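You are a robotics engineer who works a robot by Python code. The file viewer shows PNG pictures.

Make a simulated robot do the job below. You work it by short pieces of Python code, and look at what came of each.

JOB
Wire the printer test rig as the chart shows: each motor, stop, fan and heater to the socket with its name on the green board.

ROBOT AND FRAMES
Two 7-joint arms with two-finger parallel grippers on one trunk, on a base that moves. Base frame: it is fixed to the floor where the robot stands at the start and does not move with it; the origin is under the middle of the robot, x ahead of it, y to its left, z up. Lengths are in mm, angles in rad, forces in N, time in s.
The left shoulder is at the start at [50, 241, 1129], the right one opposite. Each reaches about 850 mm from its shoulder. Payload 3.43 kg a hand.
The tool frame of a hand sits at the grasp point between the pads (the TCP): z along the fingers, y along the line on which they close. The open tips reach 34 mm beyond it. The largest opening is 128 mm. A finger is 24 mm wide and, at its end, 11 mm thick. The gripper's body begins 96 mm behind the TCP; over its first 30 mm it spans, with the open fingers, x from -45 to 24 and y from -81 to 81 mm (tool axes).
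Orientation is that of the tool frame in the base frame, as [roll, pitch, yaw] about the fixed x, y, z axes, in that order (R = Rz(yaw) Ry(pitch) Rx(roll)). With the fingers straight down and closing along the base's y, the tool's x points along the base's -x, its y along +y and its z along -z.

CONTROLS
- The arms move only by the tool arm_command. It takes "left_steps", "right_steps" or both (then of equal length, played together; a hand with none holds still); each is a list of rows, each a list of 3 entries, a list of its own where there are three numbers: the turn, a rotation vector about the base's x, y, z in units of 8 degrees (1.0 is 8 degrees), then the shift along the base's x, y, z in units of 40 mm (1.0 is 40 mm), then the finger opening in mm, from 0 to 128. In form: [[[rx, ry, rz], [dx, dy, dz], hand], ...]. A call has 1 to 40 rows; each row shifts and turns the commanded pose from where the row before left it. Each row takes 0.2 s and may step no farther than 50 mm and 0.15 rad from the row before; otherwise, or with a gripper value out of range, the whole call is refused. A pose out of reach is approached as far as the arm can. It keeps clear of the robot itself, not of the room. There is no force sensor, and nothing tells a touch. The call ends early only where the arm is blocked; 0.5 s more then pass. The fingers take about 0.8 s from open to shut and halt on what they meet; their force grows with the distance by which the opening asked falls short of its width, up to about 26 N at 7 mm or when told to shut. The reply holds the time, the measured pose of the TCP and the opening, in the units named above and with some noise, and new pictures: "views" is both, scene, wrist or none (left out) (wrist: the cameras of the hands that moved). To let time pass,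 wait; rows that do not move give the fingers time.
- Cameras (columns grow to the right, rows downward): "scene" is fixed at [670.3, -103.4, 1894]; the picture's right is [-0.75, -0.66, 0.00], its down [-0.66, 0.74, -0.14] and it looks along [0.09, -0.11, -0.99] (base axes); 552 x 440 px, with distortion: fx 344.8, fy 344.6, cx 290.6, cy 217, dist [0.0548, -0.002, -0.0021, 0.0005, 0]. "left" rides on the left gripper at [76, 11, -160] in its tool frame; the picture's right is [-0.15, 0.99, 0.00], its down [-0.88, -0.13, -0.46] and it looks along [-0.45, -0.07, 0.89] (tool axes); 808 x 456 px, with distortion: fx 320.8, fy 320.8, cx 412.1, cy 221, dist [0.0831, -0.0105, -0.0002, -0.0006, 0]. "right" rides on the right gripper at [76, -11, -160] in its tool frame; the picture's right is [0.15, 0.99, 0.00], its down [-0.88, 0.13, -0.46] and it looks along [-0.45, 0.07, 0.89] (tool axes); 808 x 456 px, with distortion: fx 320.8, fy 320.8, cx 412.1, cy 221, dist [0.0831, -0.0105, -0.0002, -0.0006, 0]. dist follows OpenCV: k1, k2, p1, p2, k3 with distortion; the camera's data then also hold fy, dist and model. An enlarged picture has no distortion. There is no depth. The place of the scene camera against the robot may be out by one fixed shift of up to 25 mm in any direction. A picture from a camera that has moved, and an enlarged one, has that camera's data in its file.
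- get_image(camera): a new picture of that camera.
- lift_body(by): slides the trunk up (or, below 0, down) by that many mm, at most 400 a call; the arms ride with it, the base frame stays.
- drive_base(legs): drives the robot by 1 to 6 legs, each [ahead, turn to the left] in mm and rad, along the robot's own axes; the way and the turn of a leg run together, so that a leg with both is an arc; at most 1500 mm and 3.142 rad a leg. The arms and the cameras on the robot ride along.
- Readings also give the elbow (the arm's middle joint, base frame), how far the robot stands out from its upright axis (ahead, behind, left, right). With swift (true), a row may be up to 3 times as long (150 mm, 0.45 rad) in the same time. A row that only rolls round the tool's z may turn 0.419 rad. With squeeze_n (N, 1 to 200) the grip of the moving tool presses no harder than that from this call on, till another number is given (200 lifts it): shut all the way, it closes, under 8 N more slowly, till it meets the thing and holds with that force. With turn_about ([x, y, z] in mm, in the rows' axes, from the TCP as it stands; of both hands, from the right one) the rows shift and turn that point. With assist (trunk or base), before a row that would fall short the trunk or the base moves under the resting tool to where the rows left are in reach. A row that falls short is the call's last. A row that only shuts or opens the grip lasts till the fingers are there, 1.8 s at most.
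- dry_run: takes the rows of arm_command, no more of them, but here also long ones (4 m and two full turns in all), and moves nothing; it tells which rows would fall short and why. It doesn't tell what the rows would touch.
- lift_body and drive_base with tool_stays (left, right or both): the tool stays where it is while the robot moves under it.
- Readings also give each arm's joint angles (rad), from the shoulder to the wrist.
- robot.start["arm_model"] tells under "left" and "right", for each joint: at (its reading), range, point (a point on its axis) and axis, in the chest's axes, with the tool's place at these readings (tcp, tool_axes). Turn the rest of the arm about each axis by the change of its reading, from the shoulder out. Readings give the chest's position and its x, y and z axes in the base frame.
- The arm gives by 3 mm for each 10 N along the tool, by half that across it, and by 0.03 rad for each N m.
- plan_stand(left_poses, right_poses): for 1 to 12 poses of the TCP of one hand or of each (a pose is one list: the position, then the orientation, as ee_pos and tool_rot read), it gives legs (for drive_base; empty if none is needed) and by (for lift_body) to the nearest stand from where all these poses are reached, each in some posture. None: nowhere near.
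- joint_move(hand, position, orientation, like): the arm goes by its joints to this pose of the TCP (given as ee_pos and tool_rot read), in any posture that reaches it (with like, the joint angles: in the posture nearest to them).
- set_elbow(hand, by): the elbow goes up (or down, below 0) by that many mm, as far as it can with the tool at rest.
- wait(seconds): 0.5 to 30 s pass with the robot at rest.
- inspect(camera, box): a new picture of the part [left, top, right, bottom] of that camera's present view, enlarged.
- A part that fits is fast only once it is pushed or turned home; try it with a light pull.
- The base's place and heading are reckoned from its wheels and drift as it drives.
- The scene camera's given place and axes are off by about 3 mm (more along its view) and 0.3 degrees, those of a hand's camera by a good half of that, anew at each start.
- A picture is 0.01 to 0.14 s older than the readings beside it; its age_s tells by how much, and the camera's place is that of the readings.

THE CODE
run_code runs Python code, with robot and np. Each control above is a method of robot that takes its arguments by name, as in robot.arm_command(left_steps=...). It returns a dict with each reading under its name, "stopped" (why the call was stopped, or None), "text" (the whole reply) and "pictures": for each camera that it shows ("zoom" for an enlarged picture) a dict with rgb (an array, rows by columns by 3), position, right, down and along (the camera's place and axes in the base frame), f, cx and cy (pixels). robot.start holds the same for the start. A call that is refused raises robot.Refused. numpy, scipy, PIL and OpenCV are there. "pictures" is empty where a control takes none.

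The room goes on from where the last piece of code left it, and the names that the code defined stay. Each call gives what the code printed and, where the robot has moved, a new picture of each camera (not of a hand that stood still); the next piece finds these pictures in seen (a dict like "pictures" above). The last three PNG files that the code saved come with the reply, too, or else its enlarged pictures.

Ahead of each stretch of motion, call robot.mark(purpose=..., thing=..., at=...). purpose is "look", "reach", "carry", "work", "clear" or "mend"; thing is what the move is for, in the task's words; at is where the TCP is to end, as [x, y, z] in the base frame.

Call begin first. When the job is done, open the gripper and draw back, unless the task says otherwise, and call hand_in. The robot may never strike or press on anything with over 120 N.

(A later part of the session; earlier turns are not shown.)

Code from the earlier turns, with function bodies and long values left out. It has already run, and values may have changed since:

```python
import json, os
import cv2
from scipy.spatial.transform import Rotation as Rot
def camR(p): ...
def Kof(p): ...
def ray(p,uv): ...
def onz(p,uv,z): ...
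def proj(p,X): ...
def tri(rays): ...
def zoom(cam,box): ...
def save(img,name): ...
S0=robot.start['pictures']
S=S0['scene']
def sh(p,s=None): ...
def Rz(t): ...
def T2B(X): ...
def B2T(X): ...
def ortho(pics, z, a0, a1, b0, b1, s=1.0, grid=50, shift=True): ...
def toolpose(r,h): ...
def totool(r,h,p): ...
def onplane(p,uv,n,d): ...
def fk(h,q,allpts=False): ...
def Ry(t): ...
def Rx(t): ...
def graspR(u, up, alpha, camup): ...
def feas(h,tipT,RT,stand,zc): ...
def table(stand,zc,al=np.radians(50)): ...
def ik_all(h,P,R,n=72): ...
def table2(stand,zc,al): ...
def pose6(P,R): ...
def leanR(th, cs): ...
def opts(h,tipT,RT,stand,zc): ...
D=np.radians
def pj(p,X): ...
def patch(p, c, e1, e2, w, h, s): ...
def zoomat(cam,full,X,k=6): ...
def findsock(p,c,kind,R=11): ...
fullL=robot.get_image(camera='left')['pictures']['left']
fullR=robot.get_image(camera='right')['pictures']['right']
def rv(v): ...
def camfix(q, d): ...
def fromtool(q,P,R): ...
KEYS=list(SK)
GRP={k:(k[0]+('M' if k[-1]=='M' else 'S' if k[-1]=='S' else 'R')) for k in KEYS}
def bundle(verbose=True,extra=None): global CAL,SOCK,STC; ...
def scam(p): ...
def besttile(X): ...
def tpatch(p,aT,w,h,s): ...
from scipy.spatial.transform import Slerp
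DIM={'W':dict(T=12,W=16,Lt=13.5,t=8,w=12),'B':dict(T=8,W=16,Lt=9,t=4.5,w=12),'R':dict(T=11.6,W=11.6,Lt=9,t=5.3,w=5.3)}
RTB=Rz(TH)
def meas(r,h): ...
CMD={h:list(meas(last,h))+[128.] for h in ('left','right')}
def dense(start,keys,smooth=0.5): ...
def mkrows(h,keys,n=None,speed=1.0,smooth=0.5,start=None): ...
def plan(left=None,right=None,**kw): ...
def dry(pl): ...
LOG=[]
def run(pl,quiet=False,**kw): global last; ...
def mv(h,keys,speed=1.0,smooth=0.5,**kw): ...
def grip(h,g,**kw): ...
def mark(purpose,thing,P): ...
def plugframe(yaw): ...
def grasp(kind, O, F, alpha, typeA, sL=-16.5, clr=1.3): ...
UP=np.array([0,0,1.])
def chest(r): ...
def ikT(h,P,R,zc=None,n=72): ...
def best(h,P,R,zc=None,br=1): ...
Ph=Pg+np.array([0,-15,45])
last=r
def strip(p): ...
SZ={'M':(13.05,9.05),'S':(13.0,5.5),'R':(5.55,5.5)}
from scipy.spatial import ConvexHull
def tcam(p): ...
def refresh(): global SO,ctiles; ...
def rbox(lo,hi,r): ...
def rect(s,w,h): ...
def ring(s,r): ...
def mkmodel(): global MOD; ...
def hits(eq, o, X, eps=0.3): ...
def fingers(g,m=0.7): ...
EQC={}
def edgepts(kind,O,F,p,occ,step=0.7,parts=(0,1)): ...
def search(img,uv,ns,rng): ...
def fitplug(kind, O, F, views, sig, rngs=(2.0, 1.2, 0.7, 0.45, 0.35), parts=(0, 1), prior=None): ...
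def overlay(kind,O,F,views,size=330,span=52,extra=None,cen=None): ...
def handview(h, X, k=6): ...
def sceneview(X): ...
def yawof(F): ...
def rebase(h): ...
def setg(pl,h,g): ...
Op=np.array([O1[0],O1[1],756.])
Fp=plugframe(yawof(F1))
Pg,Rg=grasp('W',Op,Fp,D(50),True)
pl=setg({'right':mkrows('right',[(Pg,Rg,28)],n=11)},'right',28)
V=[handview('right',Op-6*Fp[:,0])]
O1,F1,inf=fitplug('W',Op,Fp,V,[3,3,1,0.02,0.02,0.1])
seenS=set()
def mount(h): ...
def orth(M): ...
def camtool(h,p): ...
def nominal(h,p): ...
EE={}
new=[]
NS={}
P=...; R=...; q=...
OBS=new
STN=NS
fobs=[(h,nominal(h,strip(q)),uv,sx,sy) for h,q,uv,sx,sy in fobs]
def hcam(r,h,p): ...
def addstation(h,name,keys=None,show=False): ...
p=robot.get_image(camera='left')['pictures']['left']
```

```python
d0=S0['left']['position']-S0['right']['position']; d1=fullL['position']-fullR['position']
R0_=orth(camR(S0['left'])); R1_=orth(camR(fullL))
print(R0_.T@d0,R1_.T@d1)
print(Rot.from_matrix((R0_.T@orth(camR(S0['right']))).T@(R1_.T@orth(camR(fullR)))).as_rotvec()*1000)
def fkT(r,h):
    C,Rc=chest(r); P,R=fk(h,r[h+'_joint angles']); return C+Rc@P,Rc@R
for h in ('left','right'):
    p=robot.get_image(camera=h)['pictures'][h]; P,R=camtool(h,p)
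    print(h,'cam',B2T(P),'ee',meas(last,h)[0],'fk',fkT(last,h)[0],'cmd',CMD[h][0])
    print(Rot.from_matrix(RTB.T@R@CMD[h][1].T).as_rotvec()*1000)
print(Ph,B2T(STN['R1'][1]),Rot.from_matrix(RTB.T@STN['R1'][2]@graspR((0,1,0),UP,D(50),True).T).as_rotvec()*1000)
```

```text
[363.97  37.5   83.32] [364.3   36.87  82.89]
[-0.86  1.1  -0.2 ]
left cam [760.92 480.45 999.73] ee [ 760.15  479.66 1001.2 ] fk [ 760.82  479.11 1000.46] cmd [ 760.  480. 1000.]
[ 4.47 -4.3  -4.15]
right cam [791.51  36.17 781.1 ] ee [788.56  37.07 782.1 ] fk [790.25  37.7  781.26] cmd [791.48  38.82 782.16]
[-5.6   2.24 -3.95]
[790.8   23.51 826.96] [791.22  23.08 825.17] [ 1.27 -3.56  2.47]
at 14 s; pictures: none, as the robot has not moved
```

```python
def now(h):
    p=robot.get_image(camera=h)['pictures'][h]; P,R=camtool(h,p); return B2T(P),RTB.T@R
def handview(h,X,k=6):
    f=robot.get_image(camera=h)['pictures'][h]; full=tcam(hcam(last,h,f)); z0=zoomat(h,full,X,k); z=tcam(hcam(last,h,z0)); P,R=camtool(h,z0); P=B2T(P);R=RTB.T@R
    return z,[P+f@R.T for f in fingers(last[h+'_gripper_width'])]
def toolview(h,X,k=6):
    f=robot.get_image(camera=h)['pictures'][h]; full=camfix(nominal(h,f),CAL[h]); z=camfix(nominal(h,zoomat(h,full,X,k)),CAL[h])
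    return z,fingers(max(last[h+'_gripper_width'],0)+1.5)
def run(pl,quiet=False,**kw):
    global last
    r=robot.arm_command(**{h+'_steps':v[0] for h,v in pl.items()},**kw); last=r
    if r['stopped']: print('STOPPED',r['text'])
    for h,v in pl.items():
        CMD[h]=list(v[1][-1]); P,R=now(h); e=P-CMD[h][0]; er=Rot.from_matrix(R@CMD[h][1].T).as_rotvec()*1000; LOG.append((h,r['t'],e,er))
        if not quiet: print(h,'t',r['t'],'n',len(v[0]),'tcp',P,'err',e,'ee',meas(r,h)[0]-CMD[h][0],'mrad',np.round(er,1),'g',r[h+'_gripper_width'],'q',np.round(r[h+'_joint angles'],2),'zc',r['chest position'][2])
    if r['stopped']: raise RuntimeError('stopped')
    return r
# the commanded pose kept by the robot: joint_move's goal plus my rows
CMD['right']=[Pg-np.array([1.51,0.43,0.64]),rv(-np.array([1.35,-3.59,1.52])*1e-3)@Rg,28.]
P,R=now('right')
V=[handview('right',Op-6*Fp[:,0])]
O1,F1,inf=fitplug('W',Op,Fp,V,[3,3,0.7,0.01,0.01,0.1],parts=(0,)); print(O1,np.degrees(yawof(F1)),inf['x'],inf['sd'],inf['q'])
Ot,Ft=(O1-P)@R,R.T@F1; print('in tool',Ot,'want',(Op-Pg)@Rg, 'low corner',P+R@np.array([-11.75,0,34]))
mark('reach','white plug of the Y MOTOR lead',Pg)
grip('right',0)
V=[toolview('right',Ot-6*Ft[:,0])]
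Ot2,Ft2,inf=fitplug('W',Ot,Ft,V,[2,2,1,0.02,0.03,0.05],parts=(0,)); print(Ot2,inf['x'],inf['sd'],inf['q']); print(Ft2)
save(np.hstack([overlay('W',Ot2,Ft2,V,size=455),V[0][0]['rgb']]),'a.png')
```

```text
[793.37  72.73 755.03] 88.73965729994472 [-1.05 -1.04 -0.97 -0.   -0.    0.  ] [0.31 0.06 0.52 0.01 0.01 0.  ] [0.98]
in tool [ 3.81  0.85 44.77] want [ 2.46 -0.   43.62] low corner [791.98  54.48 750.14]
right t 14.9 n 1 tcp [791.45  36.26 780.99] err [ 1.48 -2.13 -0.52] ee [-1.44 -1.22  0.48] mrad [-4.3 -1.2 -2.4] g 14.8 q [ 0.88  0.89 -1.51  1.82 -1.35  0.58 -1.06] zc 1178.7
[ 3.72  0.04 45.63] [ 0.61  0.8  -0.62  0.   -0.   -0.01] [0.36 0.16 0.61 0.02 0.03 0.01] [1.0]
[[ 0.65 -0.    0.76]
 [ 0.   -1.   -0.  ]
 [ 0.76  0.   -0.65]]
at 15 s; pictures: scene, right, a.png
```

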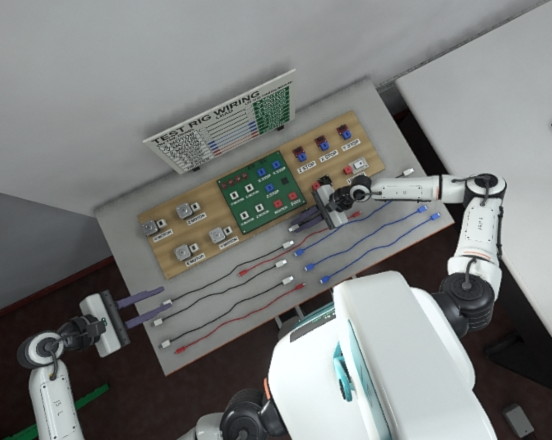

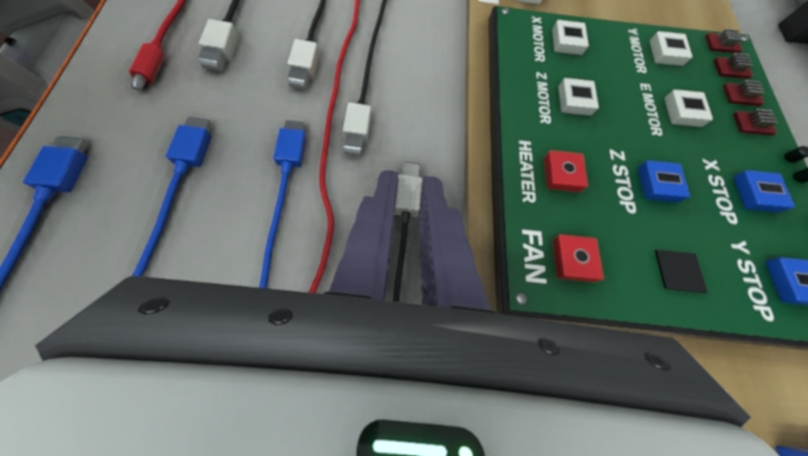

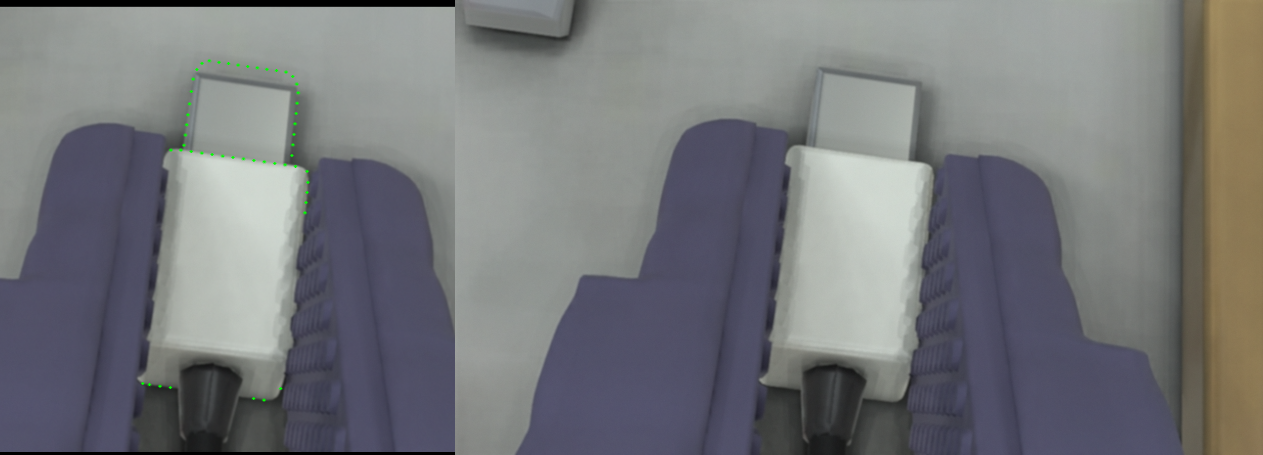

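```python
HOLD={'right':['W',np.array([3.8,0.04,44.9]),Ft2.copy()]}
def insF(lean):
    # plug frame in a socket; lean: unit vector (horizontal) towards which the wrist leans
    s=np.array([0,0,-1.]); hh=np.array(lean,float); return np.array([s,np.cross(hh,s),hh]).T
def toolfor(h,O,F):
    _,Ot,Ft=HOLD[h]; R=F@Ft.T; return np.array(O,float)-R@Ot,R
def toolat(h,O,R): return np.array(O,float)-R@HOLD[h][1],R
FI=insF((0,-1,0)); s0=SO['pYM']; print(s0)
Ri=toolfor('right',s0,FI)[1]; R0=CMD['right'][1]
Rm=Slerp([0,1],Rot.from_matrix([R0@Rz(np.pi/2),Ri@Rz(-np.pi/2)]))(0.5).as_matrix()
keys=[toolat('right',[790,80,815],R0)+(0,),toolat('right',[782,175,850],Rm)+(0,),toolat('right',[782,275,850],Rm@Rz(np.pi/2*0.8))+(0,),toolat('right',[868,265,845],Ri)+(0,),toolat('right',s0+[0,0,13.5+14],Ri)+(0,)]
CMD['right'][2]=0
pl=plan(right=keys); print(len(pl['right'][0]),dry(pl))
for P,R,g in pl['right'][1][::3]: print(P+R@HOLD['right'][1],R[:,0])
```

```text
[879.68 262.91 780.98]
26 every row is in reach
[790.62  76.73 773.57] [0.02 0.64 0.77]
[788.93  99.68 822.52] [0.33 0.61 0.72]
[787.23 124.97 831.91] [0.68 0.48 0.55]
[784.98 149.94 840.98] [0.92 0.26 0.3 ]
[782.33 175.33 849.26] [ 1.   -0.01  0.  ]
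[782.53 207.38 849.76] [ 0.91 -0.29 -0.28]
[782.49 240.25 849.7 ] [ 0.67 -0.53 -0.52]
[787.3  271.34 849.64] [ 0.32 -0.67 -0.67]
[873.71 263.88 822.35] [ 0.   -0.76 -0.65]
at 15 s; pictures: scene
```

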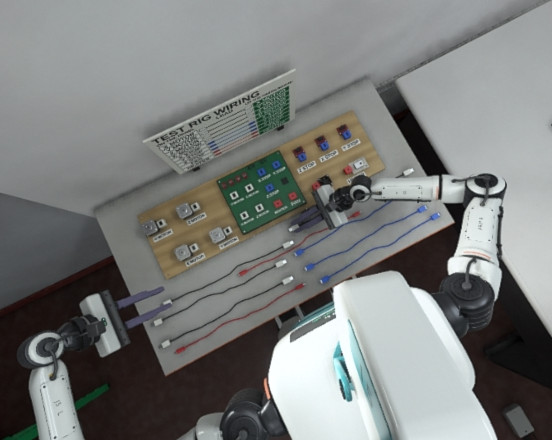

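```python
mark('carry','white plug to the Y MOTOR socket on the panel',keys[-1][0])
pl=plan(right=keys,speed=0.85); run(pl)
_,Ot,Ft=HOLD['right']; P,R=now('right')
Vt=[toolview('right',Ot+12*Ft[:,0])]
Ot3,Ft3,inf=fitplug('W',Ot,Ft,Vt,[1,0.5,1,0.01,0.03,0.01]); print(Ot3,inf['x'],inf['sd'],inf['q'])
Ow,Fw=P+R@Ot3,R@Ft3; print('plug',Ow,'tip',Ow+13.5*Fw[:,0],'socket',s0); print(Fw)
Vs=[sceneview(Ow),handview('left',Ow)]
save(np.hstack([overlay('W',Ot3,Ft3,Vt,size=455),Vt[0][0]['rgb']]),'a.png')
save(overlay('W',Ow,Fw,Vs,size=455,span=80),'b.png')
```

```text
right t 21.3 n 30 tcp [880.3  236.87 843.97] err [ 0.7   0.19 -1.15] ee [ 0.49 -0.42  0.88] mrad [-0.4  2.8 -1.5] g 14.9 q [ 1.04  0.18 -1.31  1.36 -1.76  0.98  2.57] zc 1179.1
[ 3.34 -0.19 45.26] [-0.03  0.23 -0.58 -0.    0.1   0.01] [0.48 0.08 0.77 0.01 0.01 0.01] [0.86]
plug [880.55 263.67 807.35] tip [880.63 265.03 793.92] socket [879.68 262.91 780.98]
[[ 0.01  1.    0.  ]
 [ 0.1   0.   -0.99]
 [-0.99  0.01 -0.1 ]]
at 21 s; pictures: scene, right, a.png, b.png
```

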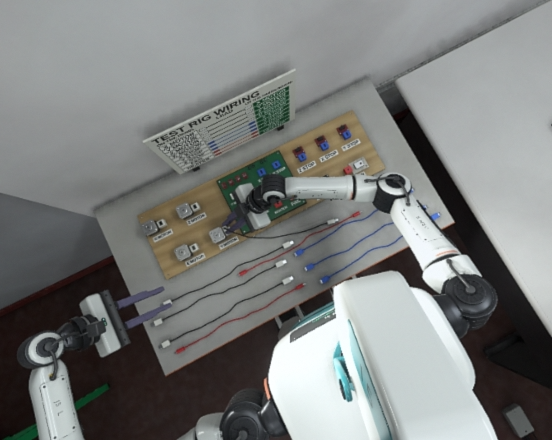

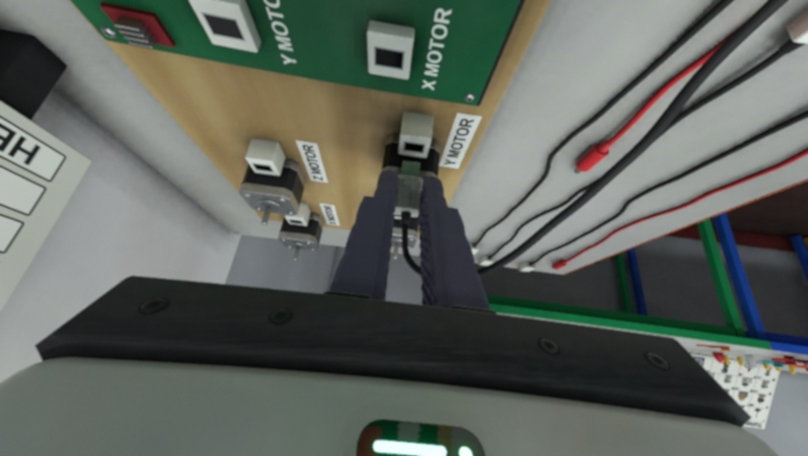

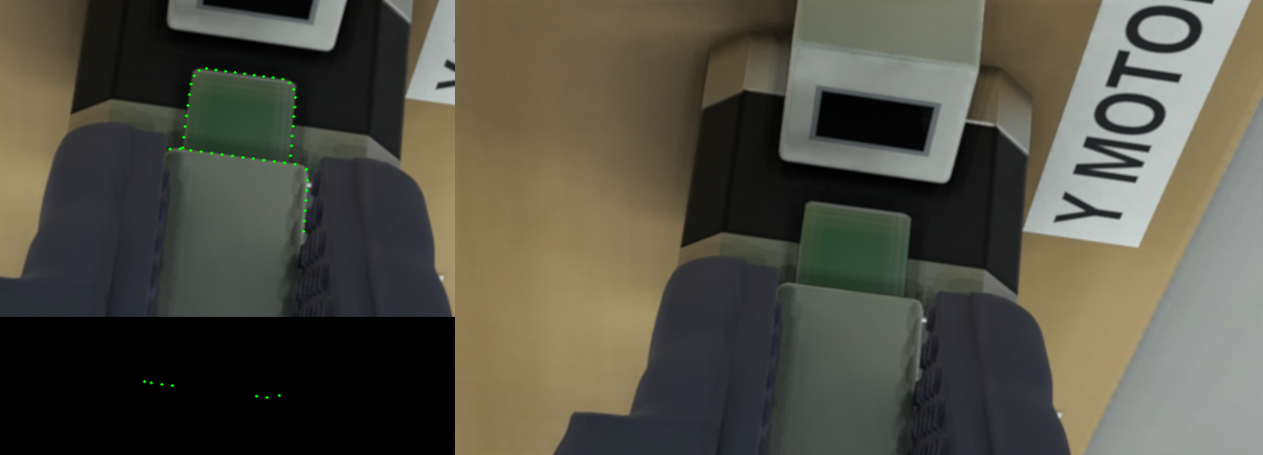

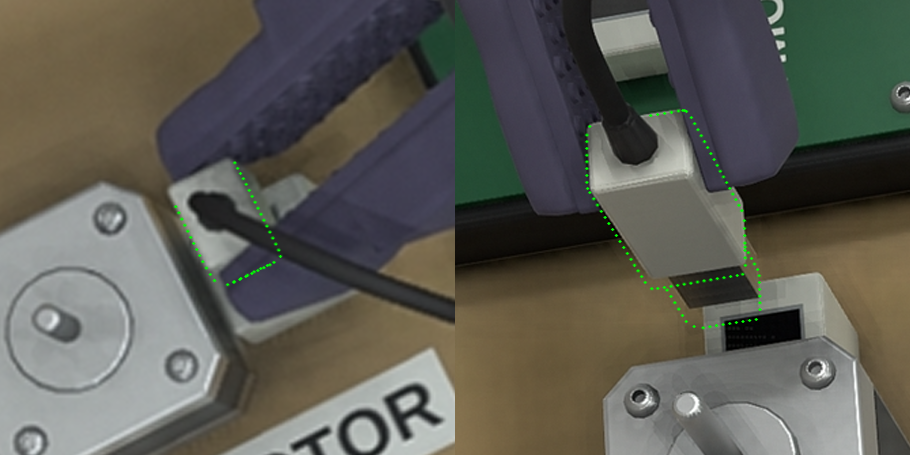

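```python
def mkmodel(Lw=12,cw=1.3,iw=1.0,Lb=8.5,Lr=9):
    global MOD
    def orect(s,w,h,c): return np.vstack([rect(s,w-2*c,h),rect(s,w,h-2*c)])
    MOD={'W':[rbox((-24,-8,-6),(0,8,6),1.0),np.vstack([orect(0,12,8,.4),orect(Lw-cw,12,8,.4),rect(Lw,12-2*iw,8-2*iw)])],
         'B':[rbox((-24,-8,-4),(0,8,4),1.0),np.vstack([orect(0,12,4.5,.4),orect(Lb-1.5,12,4.5,.4),rect(Lb,10.4,2.9)])],
         'R':[np.vstack([ring(-24,5.0),ring(-23.3,5.75),ring(-0.7,5.75),ring(0,5.0)]),np.vstack([ring(0,2.65),ring(Lr-2,2.65),ring(Lr,1.6)])]}
    for k in MOD: MOD[k]=[m[ConvexHull(m).vertices] for m in MOD[k]]
    EQC.clear(); DIM['W']['Lt']=Lw; DIM['B']['Lt']=Lb; DIM['R']['Lt']=Lr
mkmodel()
print(addstation('right','R3',show=True)); s=bundle(); refresh(); s0=SO['pYM']; print(s0)
def stfix(name,p):
    # apply the station's correction to a T-frame camera
    h,P,R=STN[name]; e=STC[name]; P=B2T(P); Rr=rv(B2T(e[3:])); o=dict(p); o['position']=P+B2T(e[:3])+Rr@(p['position']-P)
    for k in ('right','down','along'): o[k]=Rr@p[k]
    return o
P,R=now('right'); P=P+B2T(STC['R3'][:3]); R=rv(B2T(STC['R3'][3:]))@R
Ow,Fw=P+R@Ot,R@Ft
occ=[P+f@R.T for f in fingers(16.4)]
V=[(stfix('R3',handview('right',Ow-6*Fw[:,0])[0]),occ),(stfix('L1',handview('left',Ow)[0]),occ),(sceneview(Ow)[0],occ)]
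O3,F3,inf=fitplug('W',Ow,Fw,V,[1,0.5,1,0.02,0.03,0.02]); print(O3,inf['x'],inf['sd'],inf['q'])
print('tip',O3+12*F3[:,0],'socket',s0,'in tool',(O3-P)@R); print(np.round(F3,3))
save(overlay('W',O3,F3,V,size=500),'a.png')
```

```text
pXM [-0.5  -1.11 -0.  ] [12.7  8.2] False
pZM [-0.38 -0.01 -0.  ] [12.7  8.6] True
pEM [ 2.92 14.88 -0.  ] [7.  8.5] False
pYM [ 0.27  0.48 -0.  ] [12.9  8.9] True
bYM [-0.12  0.63  0.  ] [13.  9.] True
bXM [0.2  0.73 0.  ] [13.   8.9] True
4
rms 0.41538687031536475 max 2.3111108798040707
scene [-4.81 11.51 -0.3  -5.74 -3.97  3.42] +- [2.91 2.2  1.37 1.92 2.64 0.85]
left [ 0.03 -0.06 -0.23 -2.33 -1.67 -1.86] +- [0.38 0.27 0.57 0.98 1.17 0.98]
right [ 0.34  1.86  2.12  0.07  0.65 -0.42] +- [0.29 0.2  0.49 0.72 0.81 0.85]
fg [ 0.03 -0.05 -0.15] +- [0.1  0.2  0.41]
z [5.07 5.14 5.14 3.03 3.47 3.53] +- [0.44 0.47 0.46 0.43 0.6  0.63]
['bM', 'bR', 'bS', 'pM', 'pR', 'pS']
[[ 0.33 -0.46 -0.09  0.26  0.02 -0.49]
 [ 0.02 -0.01  0.52  0.57 -0.52 -0.08]
 [ 0.4  -0.33 -0.08 -0.28 -0.23 -0.08]
 [-0.04  0.05 -0.2   0.46  0.21  0.24]
 [-0.34  1.16 -0.46  0.78  0.69  0.3 ]
 [-0.35 -0.43  0.3  -0.18 -0.48  0.09]]
[879.77 263.12 781.03]
[880.37 262.08 807.63] [-0.01  0.21  0.48 -0.    0.01  0.01] [0.04 0.04 0.06 0.01 0.01 0.  ] [0.97, 0.93, 0.33]
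tip [880.51 262.14 795.63] socket [879.77 263.12 781.03] in tool [ 4.16 -0.17 44.58]
[[ 0.01  1.    0.  ]
 [ 0.01  0.   -1.  ]
 [-1.    0.01 -0.01]]
at 21 s; pictures: a.png
```

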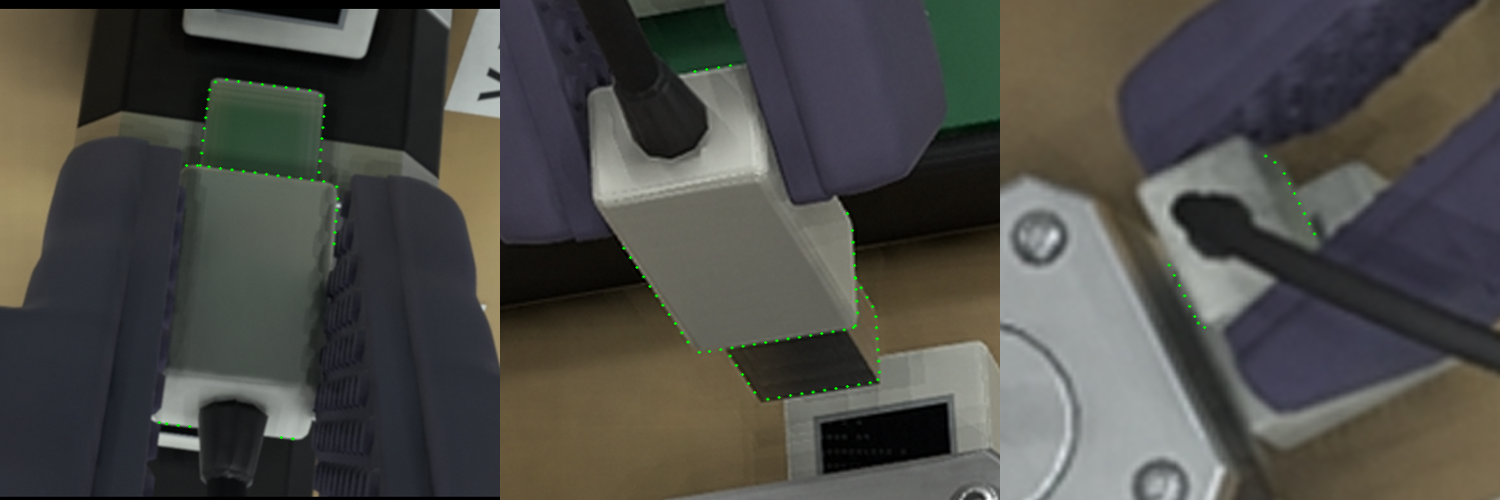

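```python
HOLD['right']=['W',(O3-P)@R,R.T@F3]
def sockseen(h,k,p=None):
    # where the hand camera sees socket k (T frame, on the known top plane)
    z,_=handview(h,SO[k]) if p is None else (p,None)
    zb=dict(z); zb['position']=T2B(z['position'])
    for kk in ('right','down','along'): zb[kk]=T2B(z[kk])
    f,im=findsock(zb,T2B(SO[k]),k)
    return (None,None) if f is None else (B2T(f[0]),f[2])
def shift(h,d,n=None,dR=None,g=None,**kw):
    P,R,g0=CMD[h]
    if dR is not None:
        c=P+R@HOLD[h][1]; P=c+dR@(P-c); R=dR@R
    return run({h:mkrows(h,[(P+np.array(d,float),R,g0 if g is None else g)],n=n)},**kw)
mark('carry','white plug into the Y MOTOR socket on the panel',CMD['right'][0]+[-0.7,1,-26.6])
shift('right',[-0.75,1.0,-12.4],n=3)
P,R=now('right'); _,Ot,Ft=HOLD['right']; Ow,Fw=P+R@Ot,R@Ft
print('tip',Ow+12*Fw[:,0],'sock seen',sockseen('right','pYM'),[ (k,sockseen('right',k)[0]-SO[k]) for k in ('bXM','bYM')])
occ=[P+f@R.T for f in fingers(16.4)]
V=[(handview('right',Ow+6*Fw[:,0])[0],occ),(stfix('L1',handview('left',Ow)[0]),occ)]
O3,F3,inf=fitplug('W',Ow,Fw,V,[1,0.5,1,0.02,0.03,0.02]); print(O3,inf['x'],inf['sd'],inf['q'],'tip',O3+12*F3[:,0])
def sockpts(k,c=None):
    c=SO[k] if c is None else c
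    if GRP[k][1]=='R': t=np.arange(0,6.28,0.4); return c+np.stack([2.75*np.cos(t),2.75*np.sin(t),0*t],1)
    w,hh=SZ[GRP[k][1]]; t=np.linspace(-1,1,7)
    return c+np.array([[a*w/2,b*hh/2,0] for a in t for b in (1,-1)]+[[a*w/2,b*hh/2,0] for a in (1,-1) for b in t[::2]])
save(overlay('W',O3,F3,V,size=500,extra=sockpts('pYM'),cen=O3+5*F3[:,0]),'a.png')
```

```text
right t 22.5 n 3 tcp [879.5  237.78 832.03] err [ 0.65  0.1  -0.69] ee [ 0.08 -0.04 -1.22] mrad [-1.8  1.4 -2.3] g 14.9 q [ 1.02  0.17 -1.32  1.34 -1.76  0.96  2.55] zc 1179.1
tip [879.95 263.51 783.35] sock seen (array([879.27, 261.76, 781.03]), (np.float64(14.256059103706892), np.float64(6.271904325238407))) [('bXM', array([-0.4 ,  0.24, -0.  ])), ('bYM', array([-0.14,  0.18, -0.  ]))]
[879.85 263.51 795.33] [ 0.02  0.06 -0.05 -0.   -0.01 -0.01] [0.05 0.06 0.07 0.01 0.01 0.01] [0.86, 0.35] tip [879.91 263.44 783.33]
at 23 s; pictures: scene, right, a.png
```

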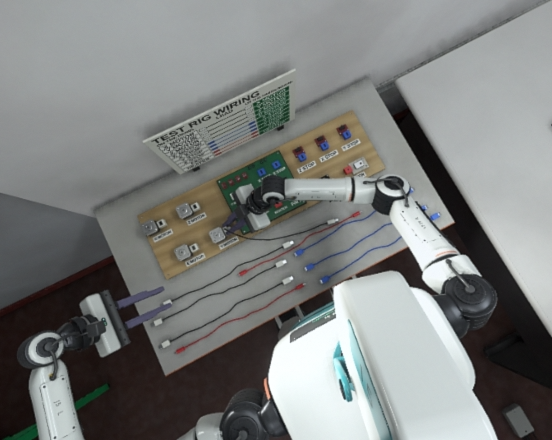

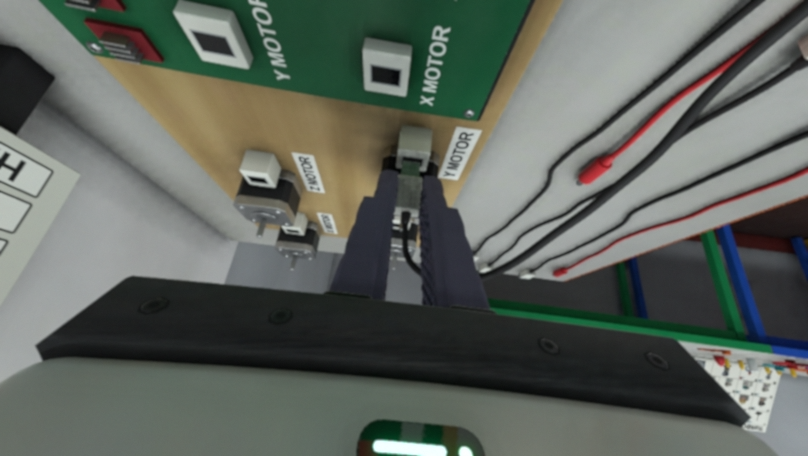

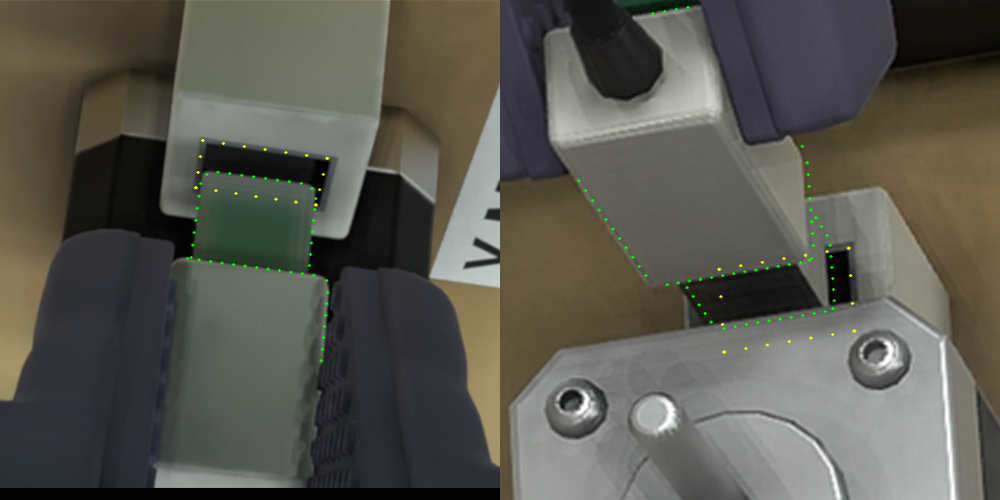

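```python
def steps(h,ds,g=None,**kw):
    P,R,g0=CMD[h]; g=g0 if g is None else g; rows=[];poses=[]
    for d in ds:
        P=P+np.array(d,float); rows.append([[0,0,0],[float(x) for x in T2B(d)/40],float(g)]); poses.append([P,R,g])
    return run({h:(rows,poses)},**kw)
def state(h,k,span=52,other=None):
    P,R=now(h); kind,Ot,Ft=HOLD[h]
    Vt=[toolview(h,Ot-6*Ft[:,0])]
    Ot2,Ft2,inf=fitplug(kind,Ot,Ft,Vt,[1.5,0.4,0.4,0.01,0.05,0.01],parts=(0,))
    Ow,Fw=P+R@Ot2,R@Ft2; print('shoulder - socket',Ow-SO[k],'slip',np.round(inf['x'],2),'q',inf['q'])
    V=[handview(h,Ow-3*Fw[:,0])]+([handview(other,Ow)] if other else [])
    return overlay(kind,Ow,Fw,V,size=455,span=span,extra=sockpts(k),cen=Ow-3*Fw[:,0])
mark('work','press the white plug home in the Y MOTOR socket',CMD['right'][0]+[0,0,-16])
steps('right',[[-0.45,-0.1,-1],[0,0,-2],[0,0,-3],[0,0,-3],[0,0,-3],[0,0,-2.3]])
save(state('right','pYM',other='left'),'a.png')
```

```text
right t 24.0 n 6 tcp [880.15 236.79 822.03] err [ 1.74 -0.79  3.61] ee [ 0.83 -0.47  4.08] mrad [ 7.1 -2.3 -1.5] g 14.9 q [ 1.    0.17 -1.32  1.32 -1.76  0.94  2.53] zc 1178.7
shoulder - socket [ 0.8  -0.23  4.55] slip [ 0.    0.01 -0.09  0.   -0.   -0.  ] q [0.93]
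at 24 s; pictures: scene, right, a.png
```

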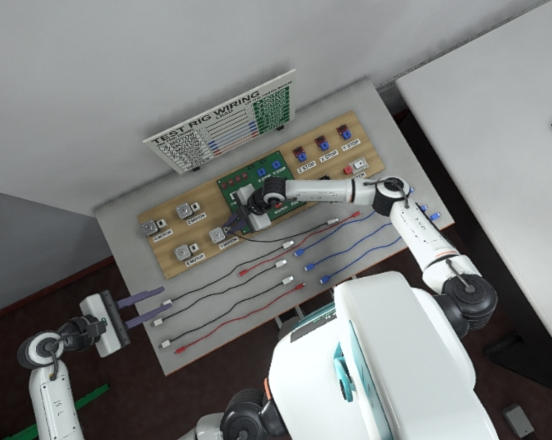

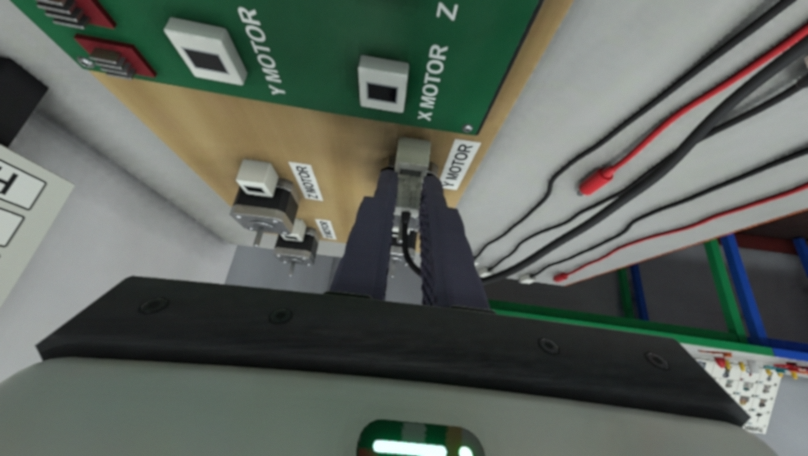

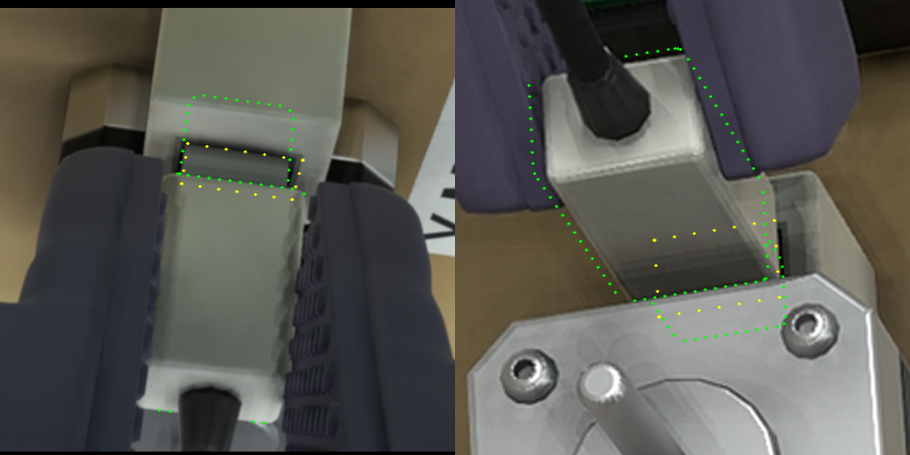

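```python
steps('right',[[0,0,-2],[0,0,-2]])
save(state('right','pYM',other='left'),'a.png')
```

```text
right t 24.7 n 2 tcp [880.62 236.8  818.49] err [ 2.21 -0.78  4.07] ee [ 0.24 -1.44  3.88] mrad [ 9.1  1.9 -1.3] g 14.9 q [ 1.    0.16 -1.32  1.31 -1.76  0.93  2.52] zc 1178.6
shoulder - socket [ 1.05 -0.16  1.06] slip [-0.   -0.04 -0.08  0.   -0.01 -0.  ] q [1.0]
at 25 s; pictures: scene, right, a.png
```

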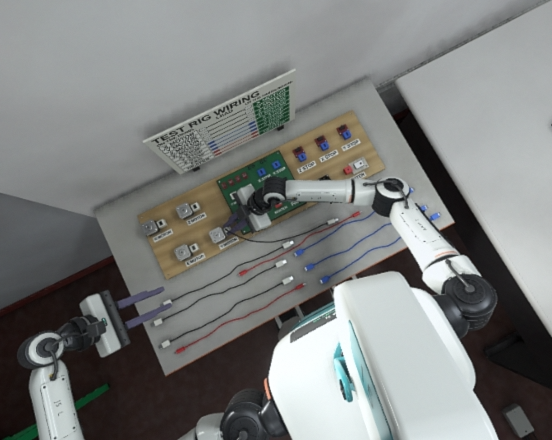

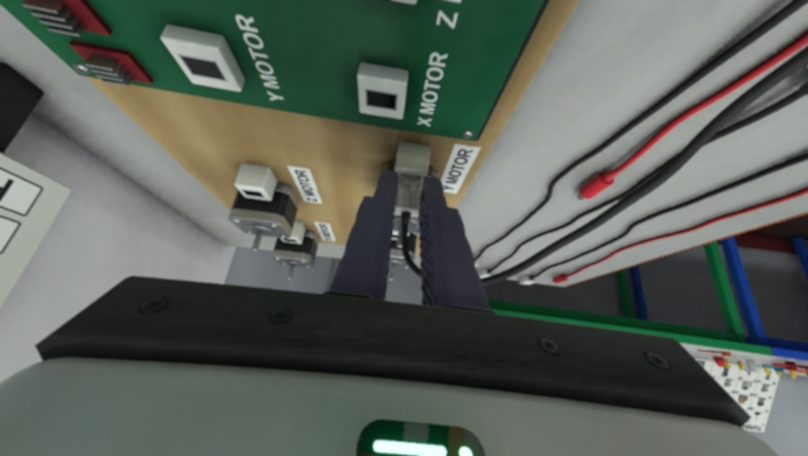

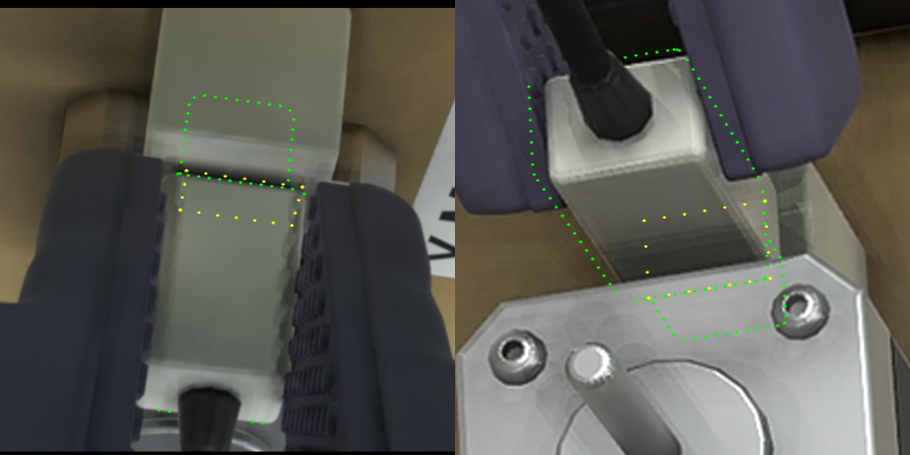

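```python
steps('right',[[0,0,-1.5],[0,0,-1.5]])
save(state('right','pYM',other='left'),'a.png')
```

```text
right t 25.3 n 2 tcp [879.98 237.42 817.01] err [ 1.57 -0.16  5.59] ee [ 0.14 -1.16  6.18] mrad [ 9.4 -1.8 -1.7] g 14.8 q [ 0.99  0.16 -1.32  1.31 -1.76  0.93  2.51] zc 1178.7
shoulder - socket [0.55 0.37 0.28] slip [-0.7  -0.05  0.01  0.   -0.   -0.  ] q [0.74]
at 25 s; pictures: scene, a.png
```

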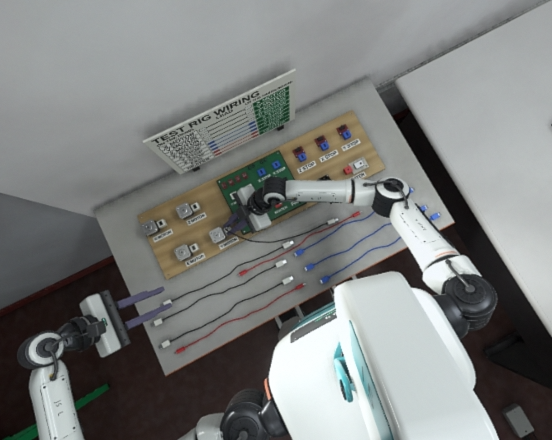

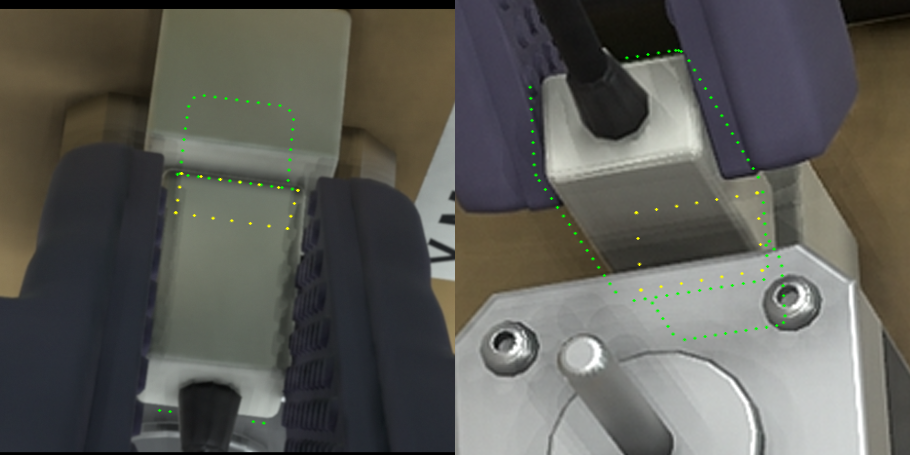

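```python
zA=handview('right',SO['pYM'])[0]
mark('work','light pull on the white plug in the Y MOTOR socket',CMD['right'][0]+[0,0,8.3])
steps('right',[[0,0,4.2],[0,0,4.1]])
zB=handview('right',SO['pYM'])[0]
def crop(z,X,size=400,span=45):
    k=z['f']/np.linalg.norm(X-z['position']); c=pj(z,X)[0]; s=size/(span*k)
    return cv2.warpAffine(z['rgb'],np.array([[s,0,size/2-s*c[0]],[0,s,size/2-s*c[1]]]),(size,size),flags=cv2.INTER_CUBIC if s>1 else cv2.INTER_AREA)
save(np.hstack([crop(zA,SO['pYM']),crop(zB,SO['pYM'])]),'a.png')
```

```text
right t 26.0 n 2 tcp [879.5  237.97 817.72] err [ 1.09  0.39 -2.  ] ee [ 0.09 -0.76 -1.72] mrad [-2.9 -0.9 -1.9] g 14.8 q [ 1.    0.16 -1.33  1.31 -1.77  0.94  2.53] zc 1179.9
at 26 s; pictures: scene, a.png
```

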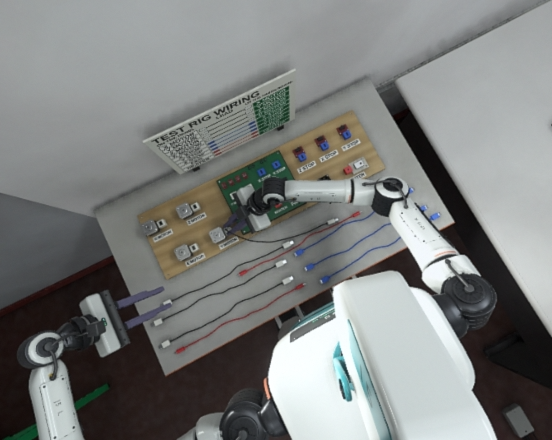

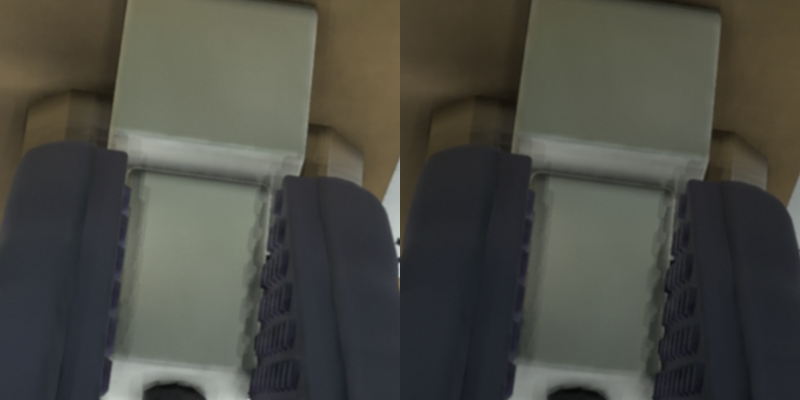

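```python
def sceneortho(z,a0,a1,b0,b1,s=1.6):
    ts=[]; St=scam(S)
    cs=pj(St,T2B(np.array([[a,b,z] for a in np.linspace(a0,a1,12) for b in np.linspace(b0,b1,24)])))
    k=min(6,max(2,s*3.4)); w,hh=552/k,440/k; done=set()
    for u,v in cs:
        key=(int(u//(w*0.8)),int(v//(hh*0.8)))
        if key in done: continue
        done.add(key); l=min(max(key[0]*w*0.8-0.1*w,0),552-w); t=min(max(key[1]*hh*0.8-0.1*hh,0),440-hh)
        ts.append(scam(zoom('scene',[l,t,l+w,t+hh])))
    return ortho(ts,z,a0,a1,b0,b1,s,shift=False)
save(sceneortho(756,680,960,-220,340,1.8),'a.png')
save(zoom('left',[220,0,520,170])['rgb'],'b.png')
```

```text
at 26 s; pictures: a.png, b.png
```

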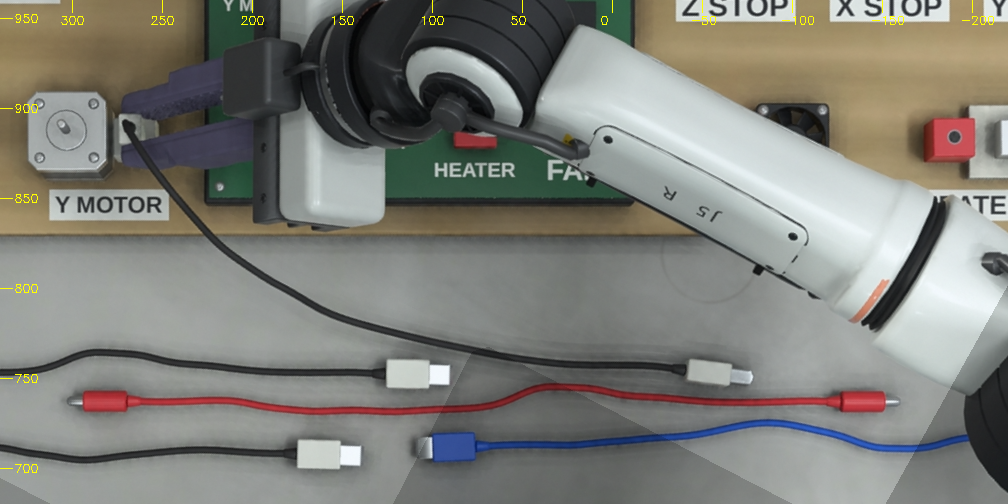

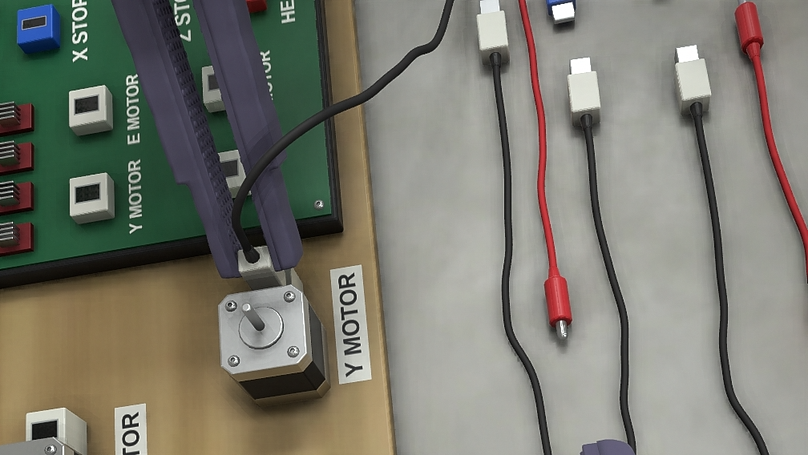

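```python
DONE={'pYM':'W'}
def release_rows(h,g):
    return ([[[0,0,0],[0,0,0],float(g)]],[[CMD[h][0],CMD[h][1],float(g)]])
def joinpl(*parts): return (sum((p[0] for p in parts),[]),sum((p[1] for p in parts),[]))
P,R,_=CMD['right']; Rw=leanR(D(-50),1); Pw=np.array([760,-150,1000.])
Rm=Slerp([0,1],Rot.from_matrix([R@Rz(-np.pi/2),Rw@Rz(np.pi/2)]))(0.5).as_matrix()
keys=[(P-70*R[:,2],R,32),(np.array([830,20,980.]),Rm,32),(Pw,Rw,30)]
rel=release_rows('right',32)
pl={'right':joinpl(rel,mkrows('right',keys,start=rel[1][-1]))}
print(len(pl['right'][0]),dry(pl))
mark('clear','let go of the white plug in the Y MOTOR socket',Pw)
run(pl)
save(sceneortho(756,680,1020,-220,340,1.8),'a.png')
```

```text
26 every row is in reach
right t 31.8 n 26 tcp [ 760.41 -151.17  998.16] err [ 0.41 -1.17 -1.84] ee [ 1.27 -1.77  0.4 ] mrad [ 7.  -0.6 -1.4] g 30.7 q [ 0.67  1.55 -0.75  2.03 -0.78  1.17 -1.31] zc 1178.1
at 32 s; pictures: scene, right, a.png
```

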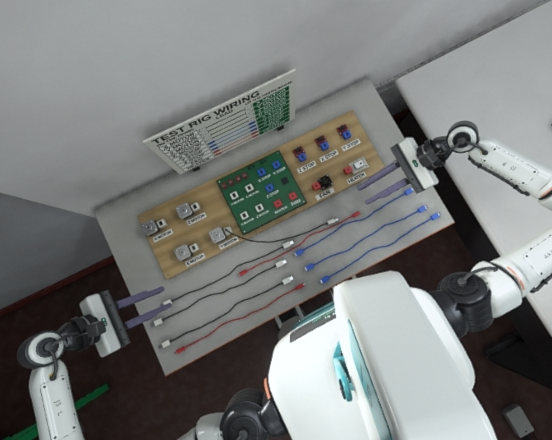

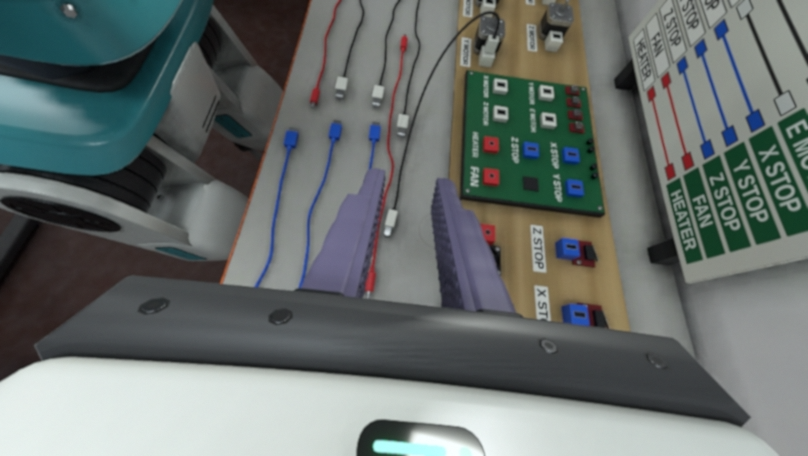

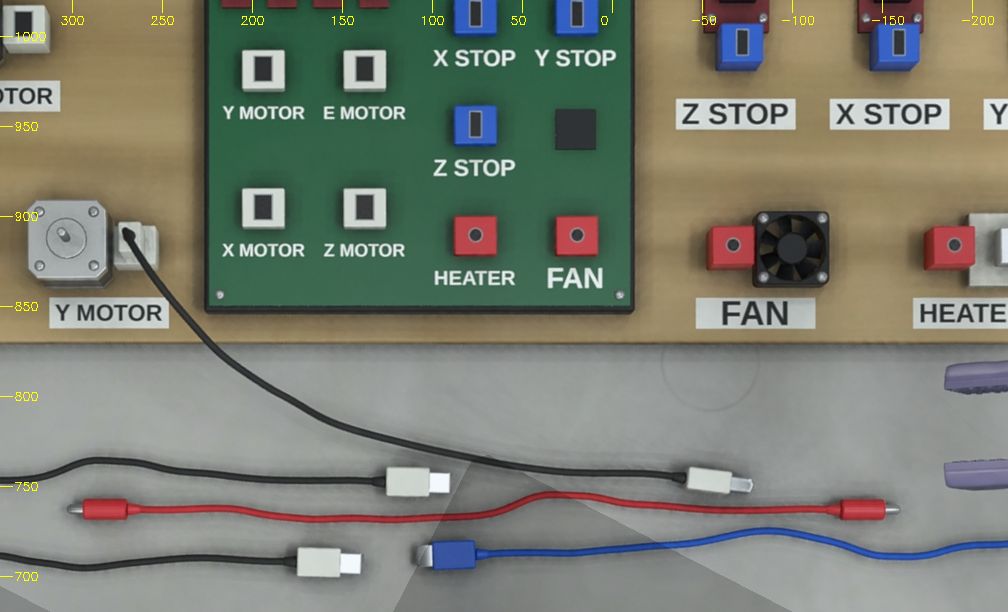

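```python
print(addstation('right','R4')); s=bundle(verbose=False); refresh(); print(CAL, SO['bYM'])
def sideframe(yaw,sgn=1):
    s=np.array([np.cos(yaw),np.sin(yaw),0]); w=UP*sgn; return np.array([s,w,np.cross(s,w)]).T
O=np.array([752.5,-66,757.2]); F=sideframe(D(-96))
hv=handview('right',O); V=[(stfix('R4',hv[0]),hv[1]),sceneview(O)]
O1,F1,inf=fitplug('W',O,F,V,[3,2,3,0.15,0.1,0.05]); print(O1,np.degrees(yawof(F1)),inf['x'],inf['sd'],inf['q']); print(F1)
im=overlay('W',O1,F1,V,size=455)
zr=handview('right',np.array([830,200,820.]),k=3)[0]
save(np.hstack([im,zr['rgb']]),'a.png')
```

```text
11
{'scene': array([-4.45, 11.21, -0.6 , -0.01, -0.  ,  0.  ]), 'left': array([-0.05, -0.12, -0.19, -0.  , -0.  , -0.  ]), 'right': array([ 0.33,  1.79,  2.15, -0.  ,  0.  , -0.  ])} [974.56 192.98 783.19]
[751.68 -64.62 754.29] -97.01382767776073 [-1.29 -2.91  0.96  0.   -0.02  0.01] [0.18 0.65 0.06 0.01 0.   0.03] [0.73, 0.38]
[[-0.12 -0.   -0.99]
 [-0.99  0.01  0.12]
 [ 0.01  1.   -0.  ]]
at 32 s; pictures: a.png
```

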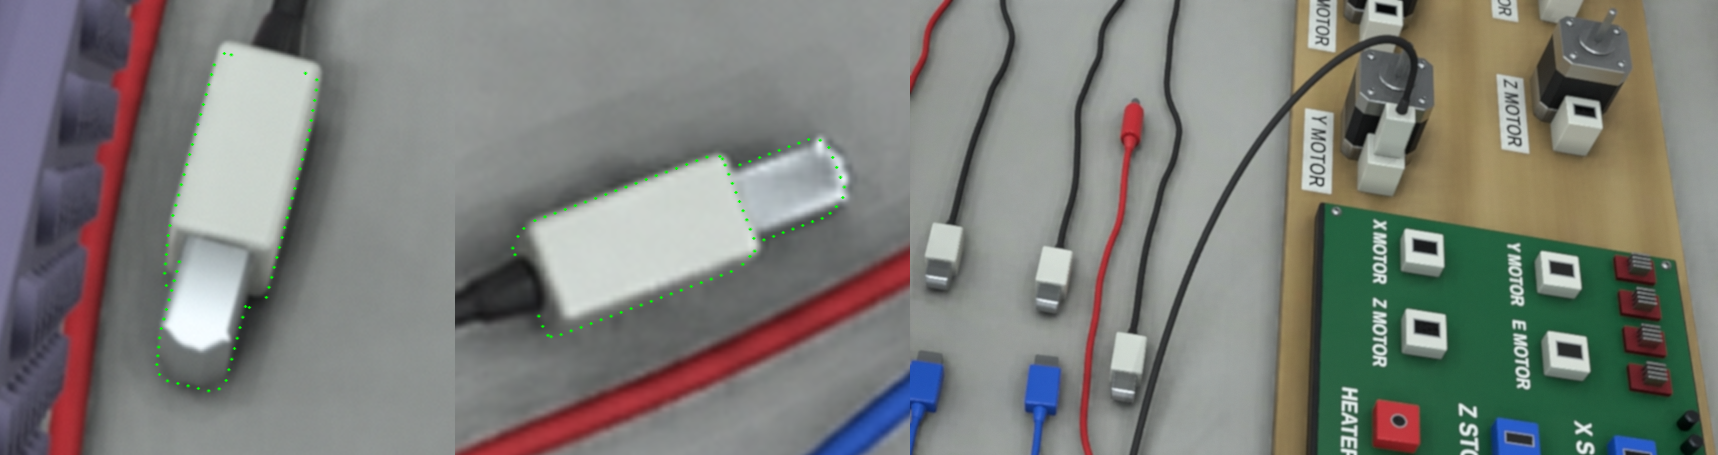

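```python
ZT=749.3
O=np.array([752,-66,ZT+8]); F=sideframe(D(-97))
O1,F1,inf=fitplug('W',O,F,V[:1],[3,0.3,3,0.05,0.1,0.02],parts=(0,)); print(O1,np.degrees(yawof(F1)),inf['x'],inf['sd'],inf['q'])
def grasp2(O,yaw,T,alpha,typeA,sL=-16.5,clr=1.3):
    u=np.array([np.cos(yaw),np.sin(yaw),0]); R=graspR(u,UP,alpha,typeA)
    Lc=np.array(O)+sL*u+(-T/2+clr)*UP; C=Lc+11.75*(np.cos(alpha)*u+np.sin(alpha)*UP)
    return C-34*R[:,2],R
Op=np.array([O1[0],O1[1],ZT+8]); Fp=sideframe(yawof(F1))
Pg,Rg=grasp2(Op,yawof(Fp),16,D(50),True,clr=5.8)
P,R,_=CMD['left']
keys=[(np.array([755,150,930.]),Rg,26),(Pg+[0,5,30],Rg,26)]
pl=plan(left=keys); print(len(pl['left'][0]),dry(pl)); print(Pg)
save(overlay('W',O1,F1,V,size=400),'a.png')
```

```text
[751.73 -64.56 757.29] -97.43128775914508 [-1.39 -0.01  0.44 -0.   -0.01 -0.  ] [0.25 0.3  0.08 0.01 0.01 0.02] [0.94]
14 every row is in reach
[756.26 -29.86 785.96]
at 32 s; pictures: scene, a.png
```

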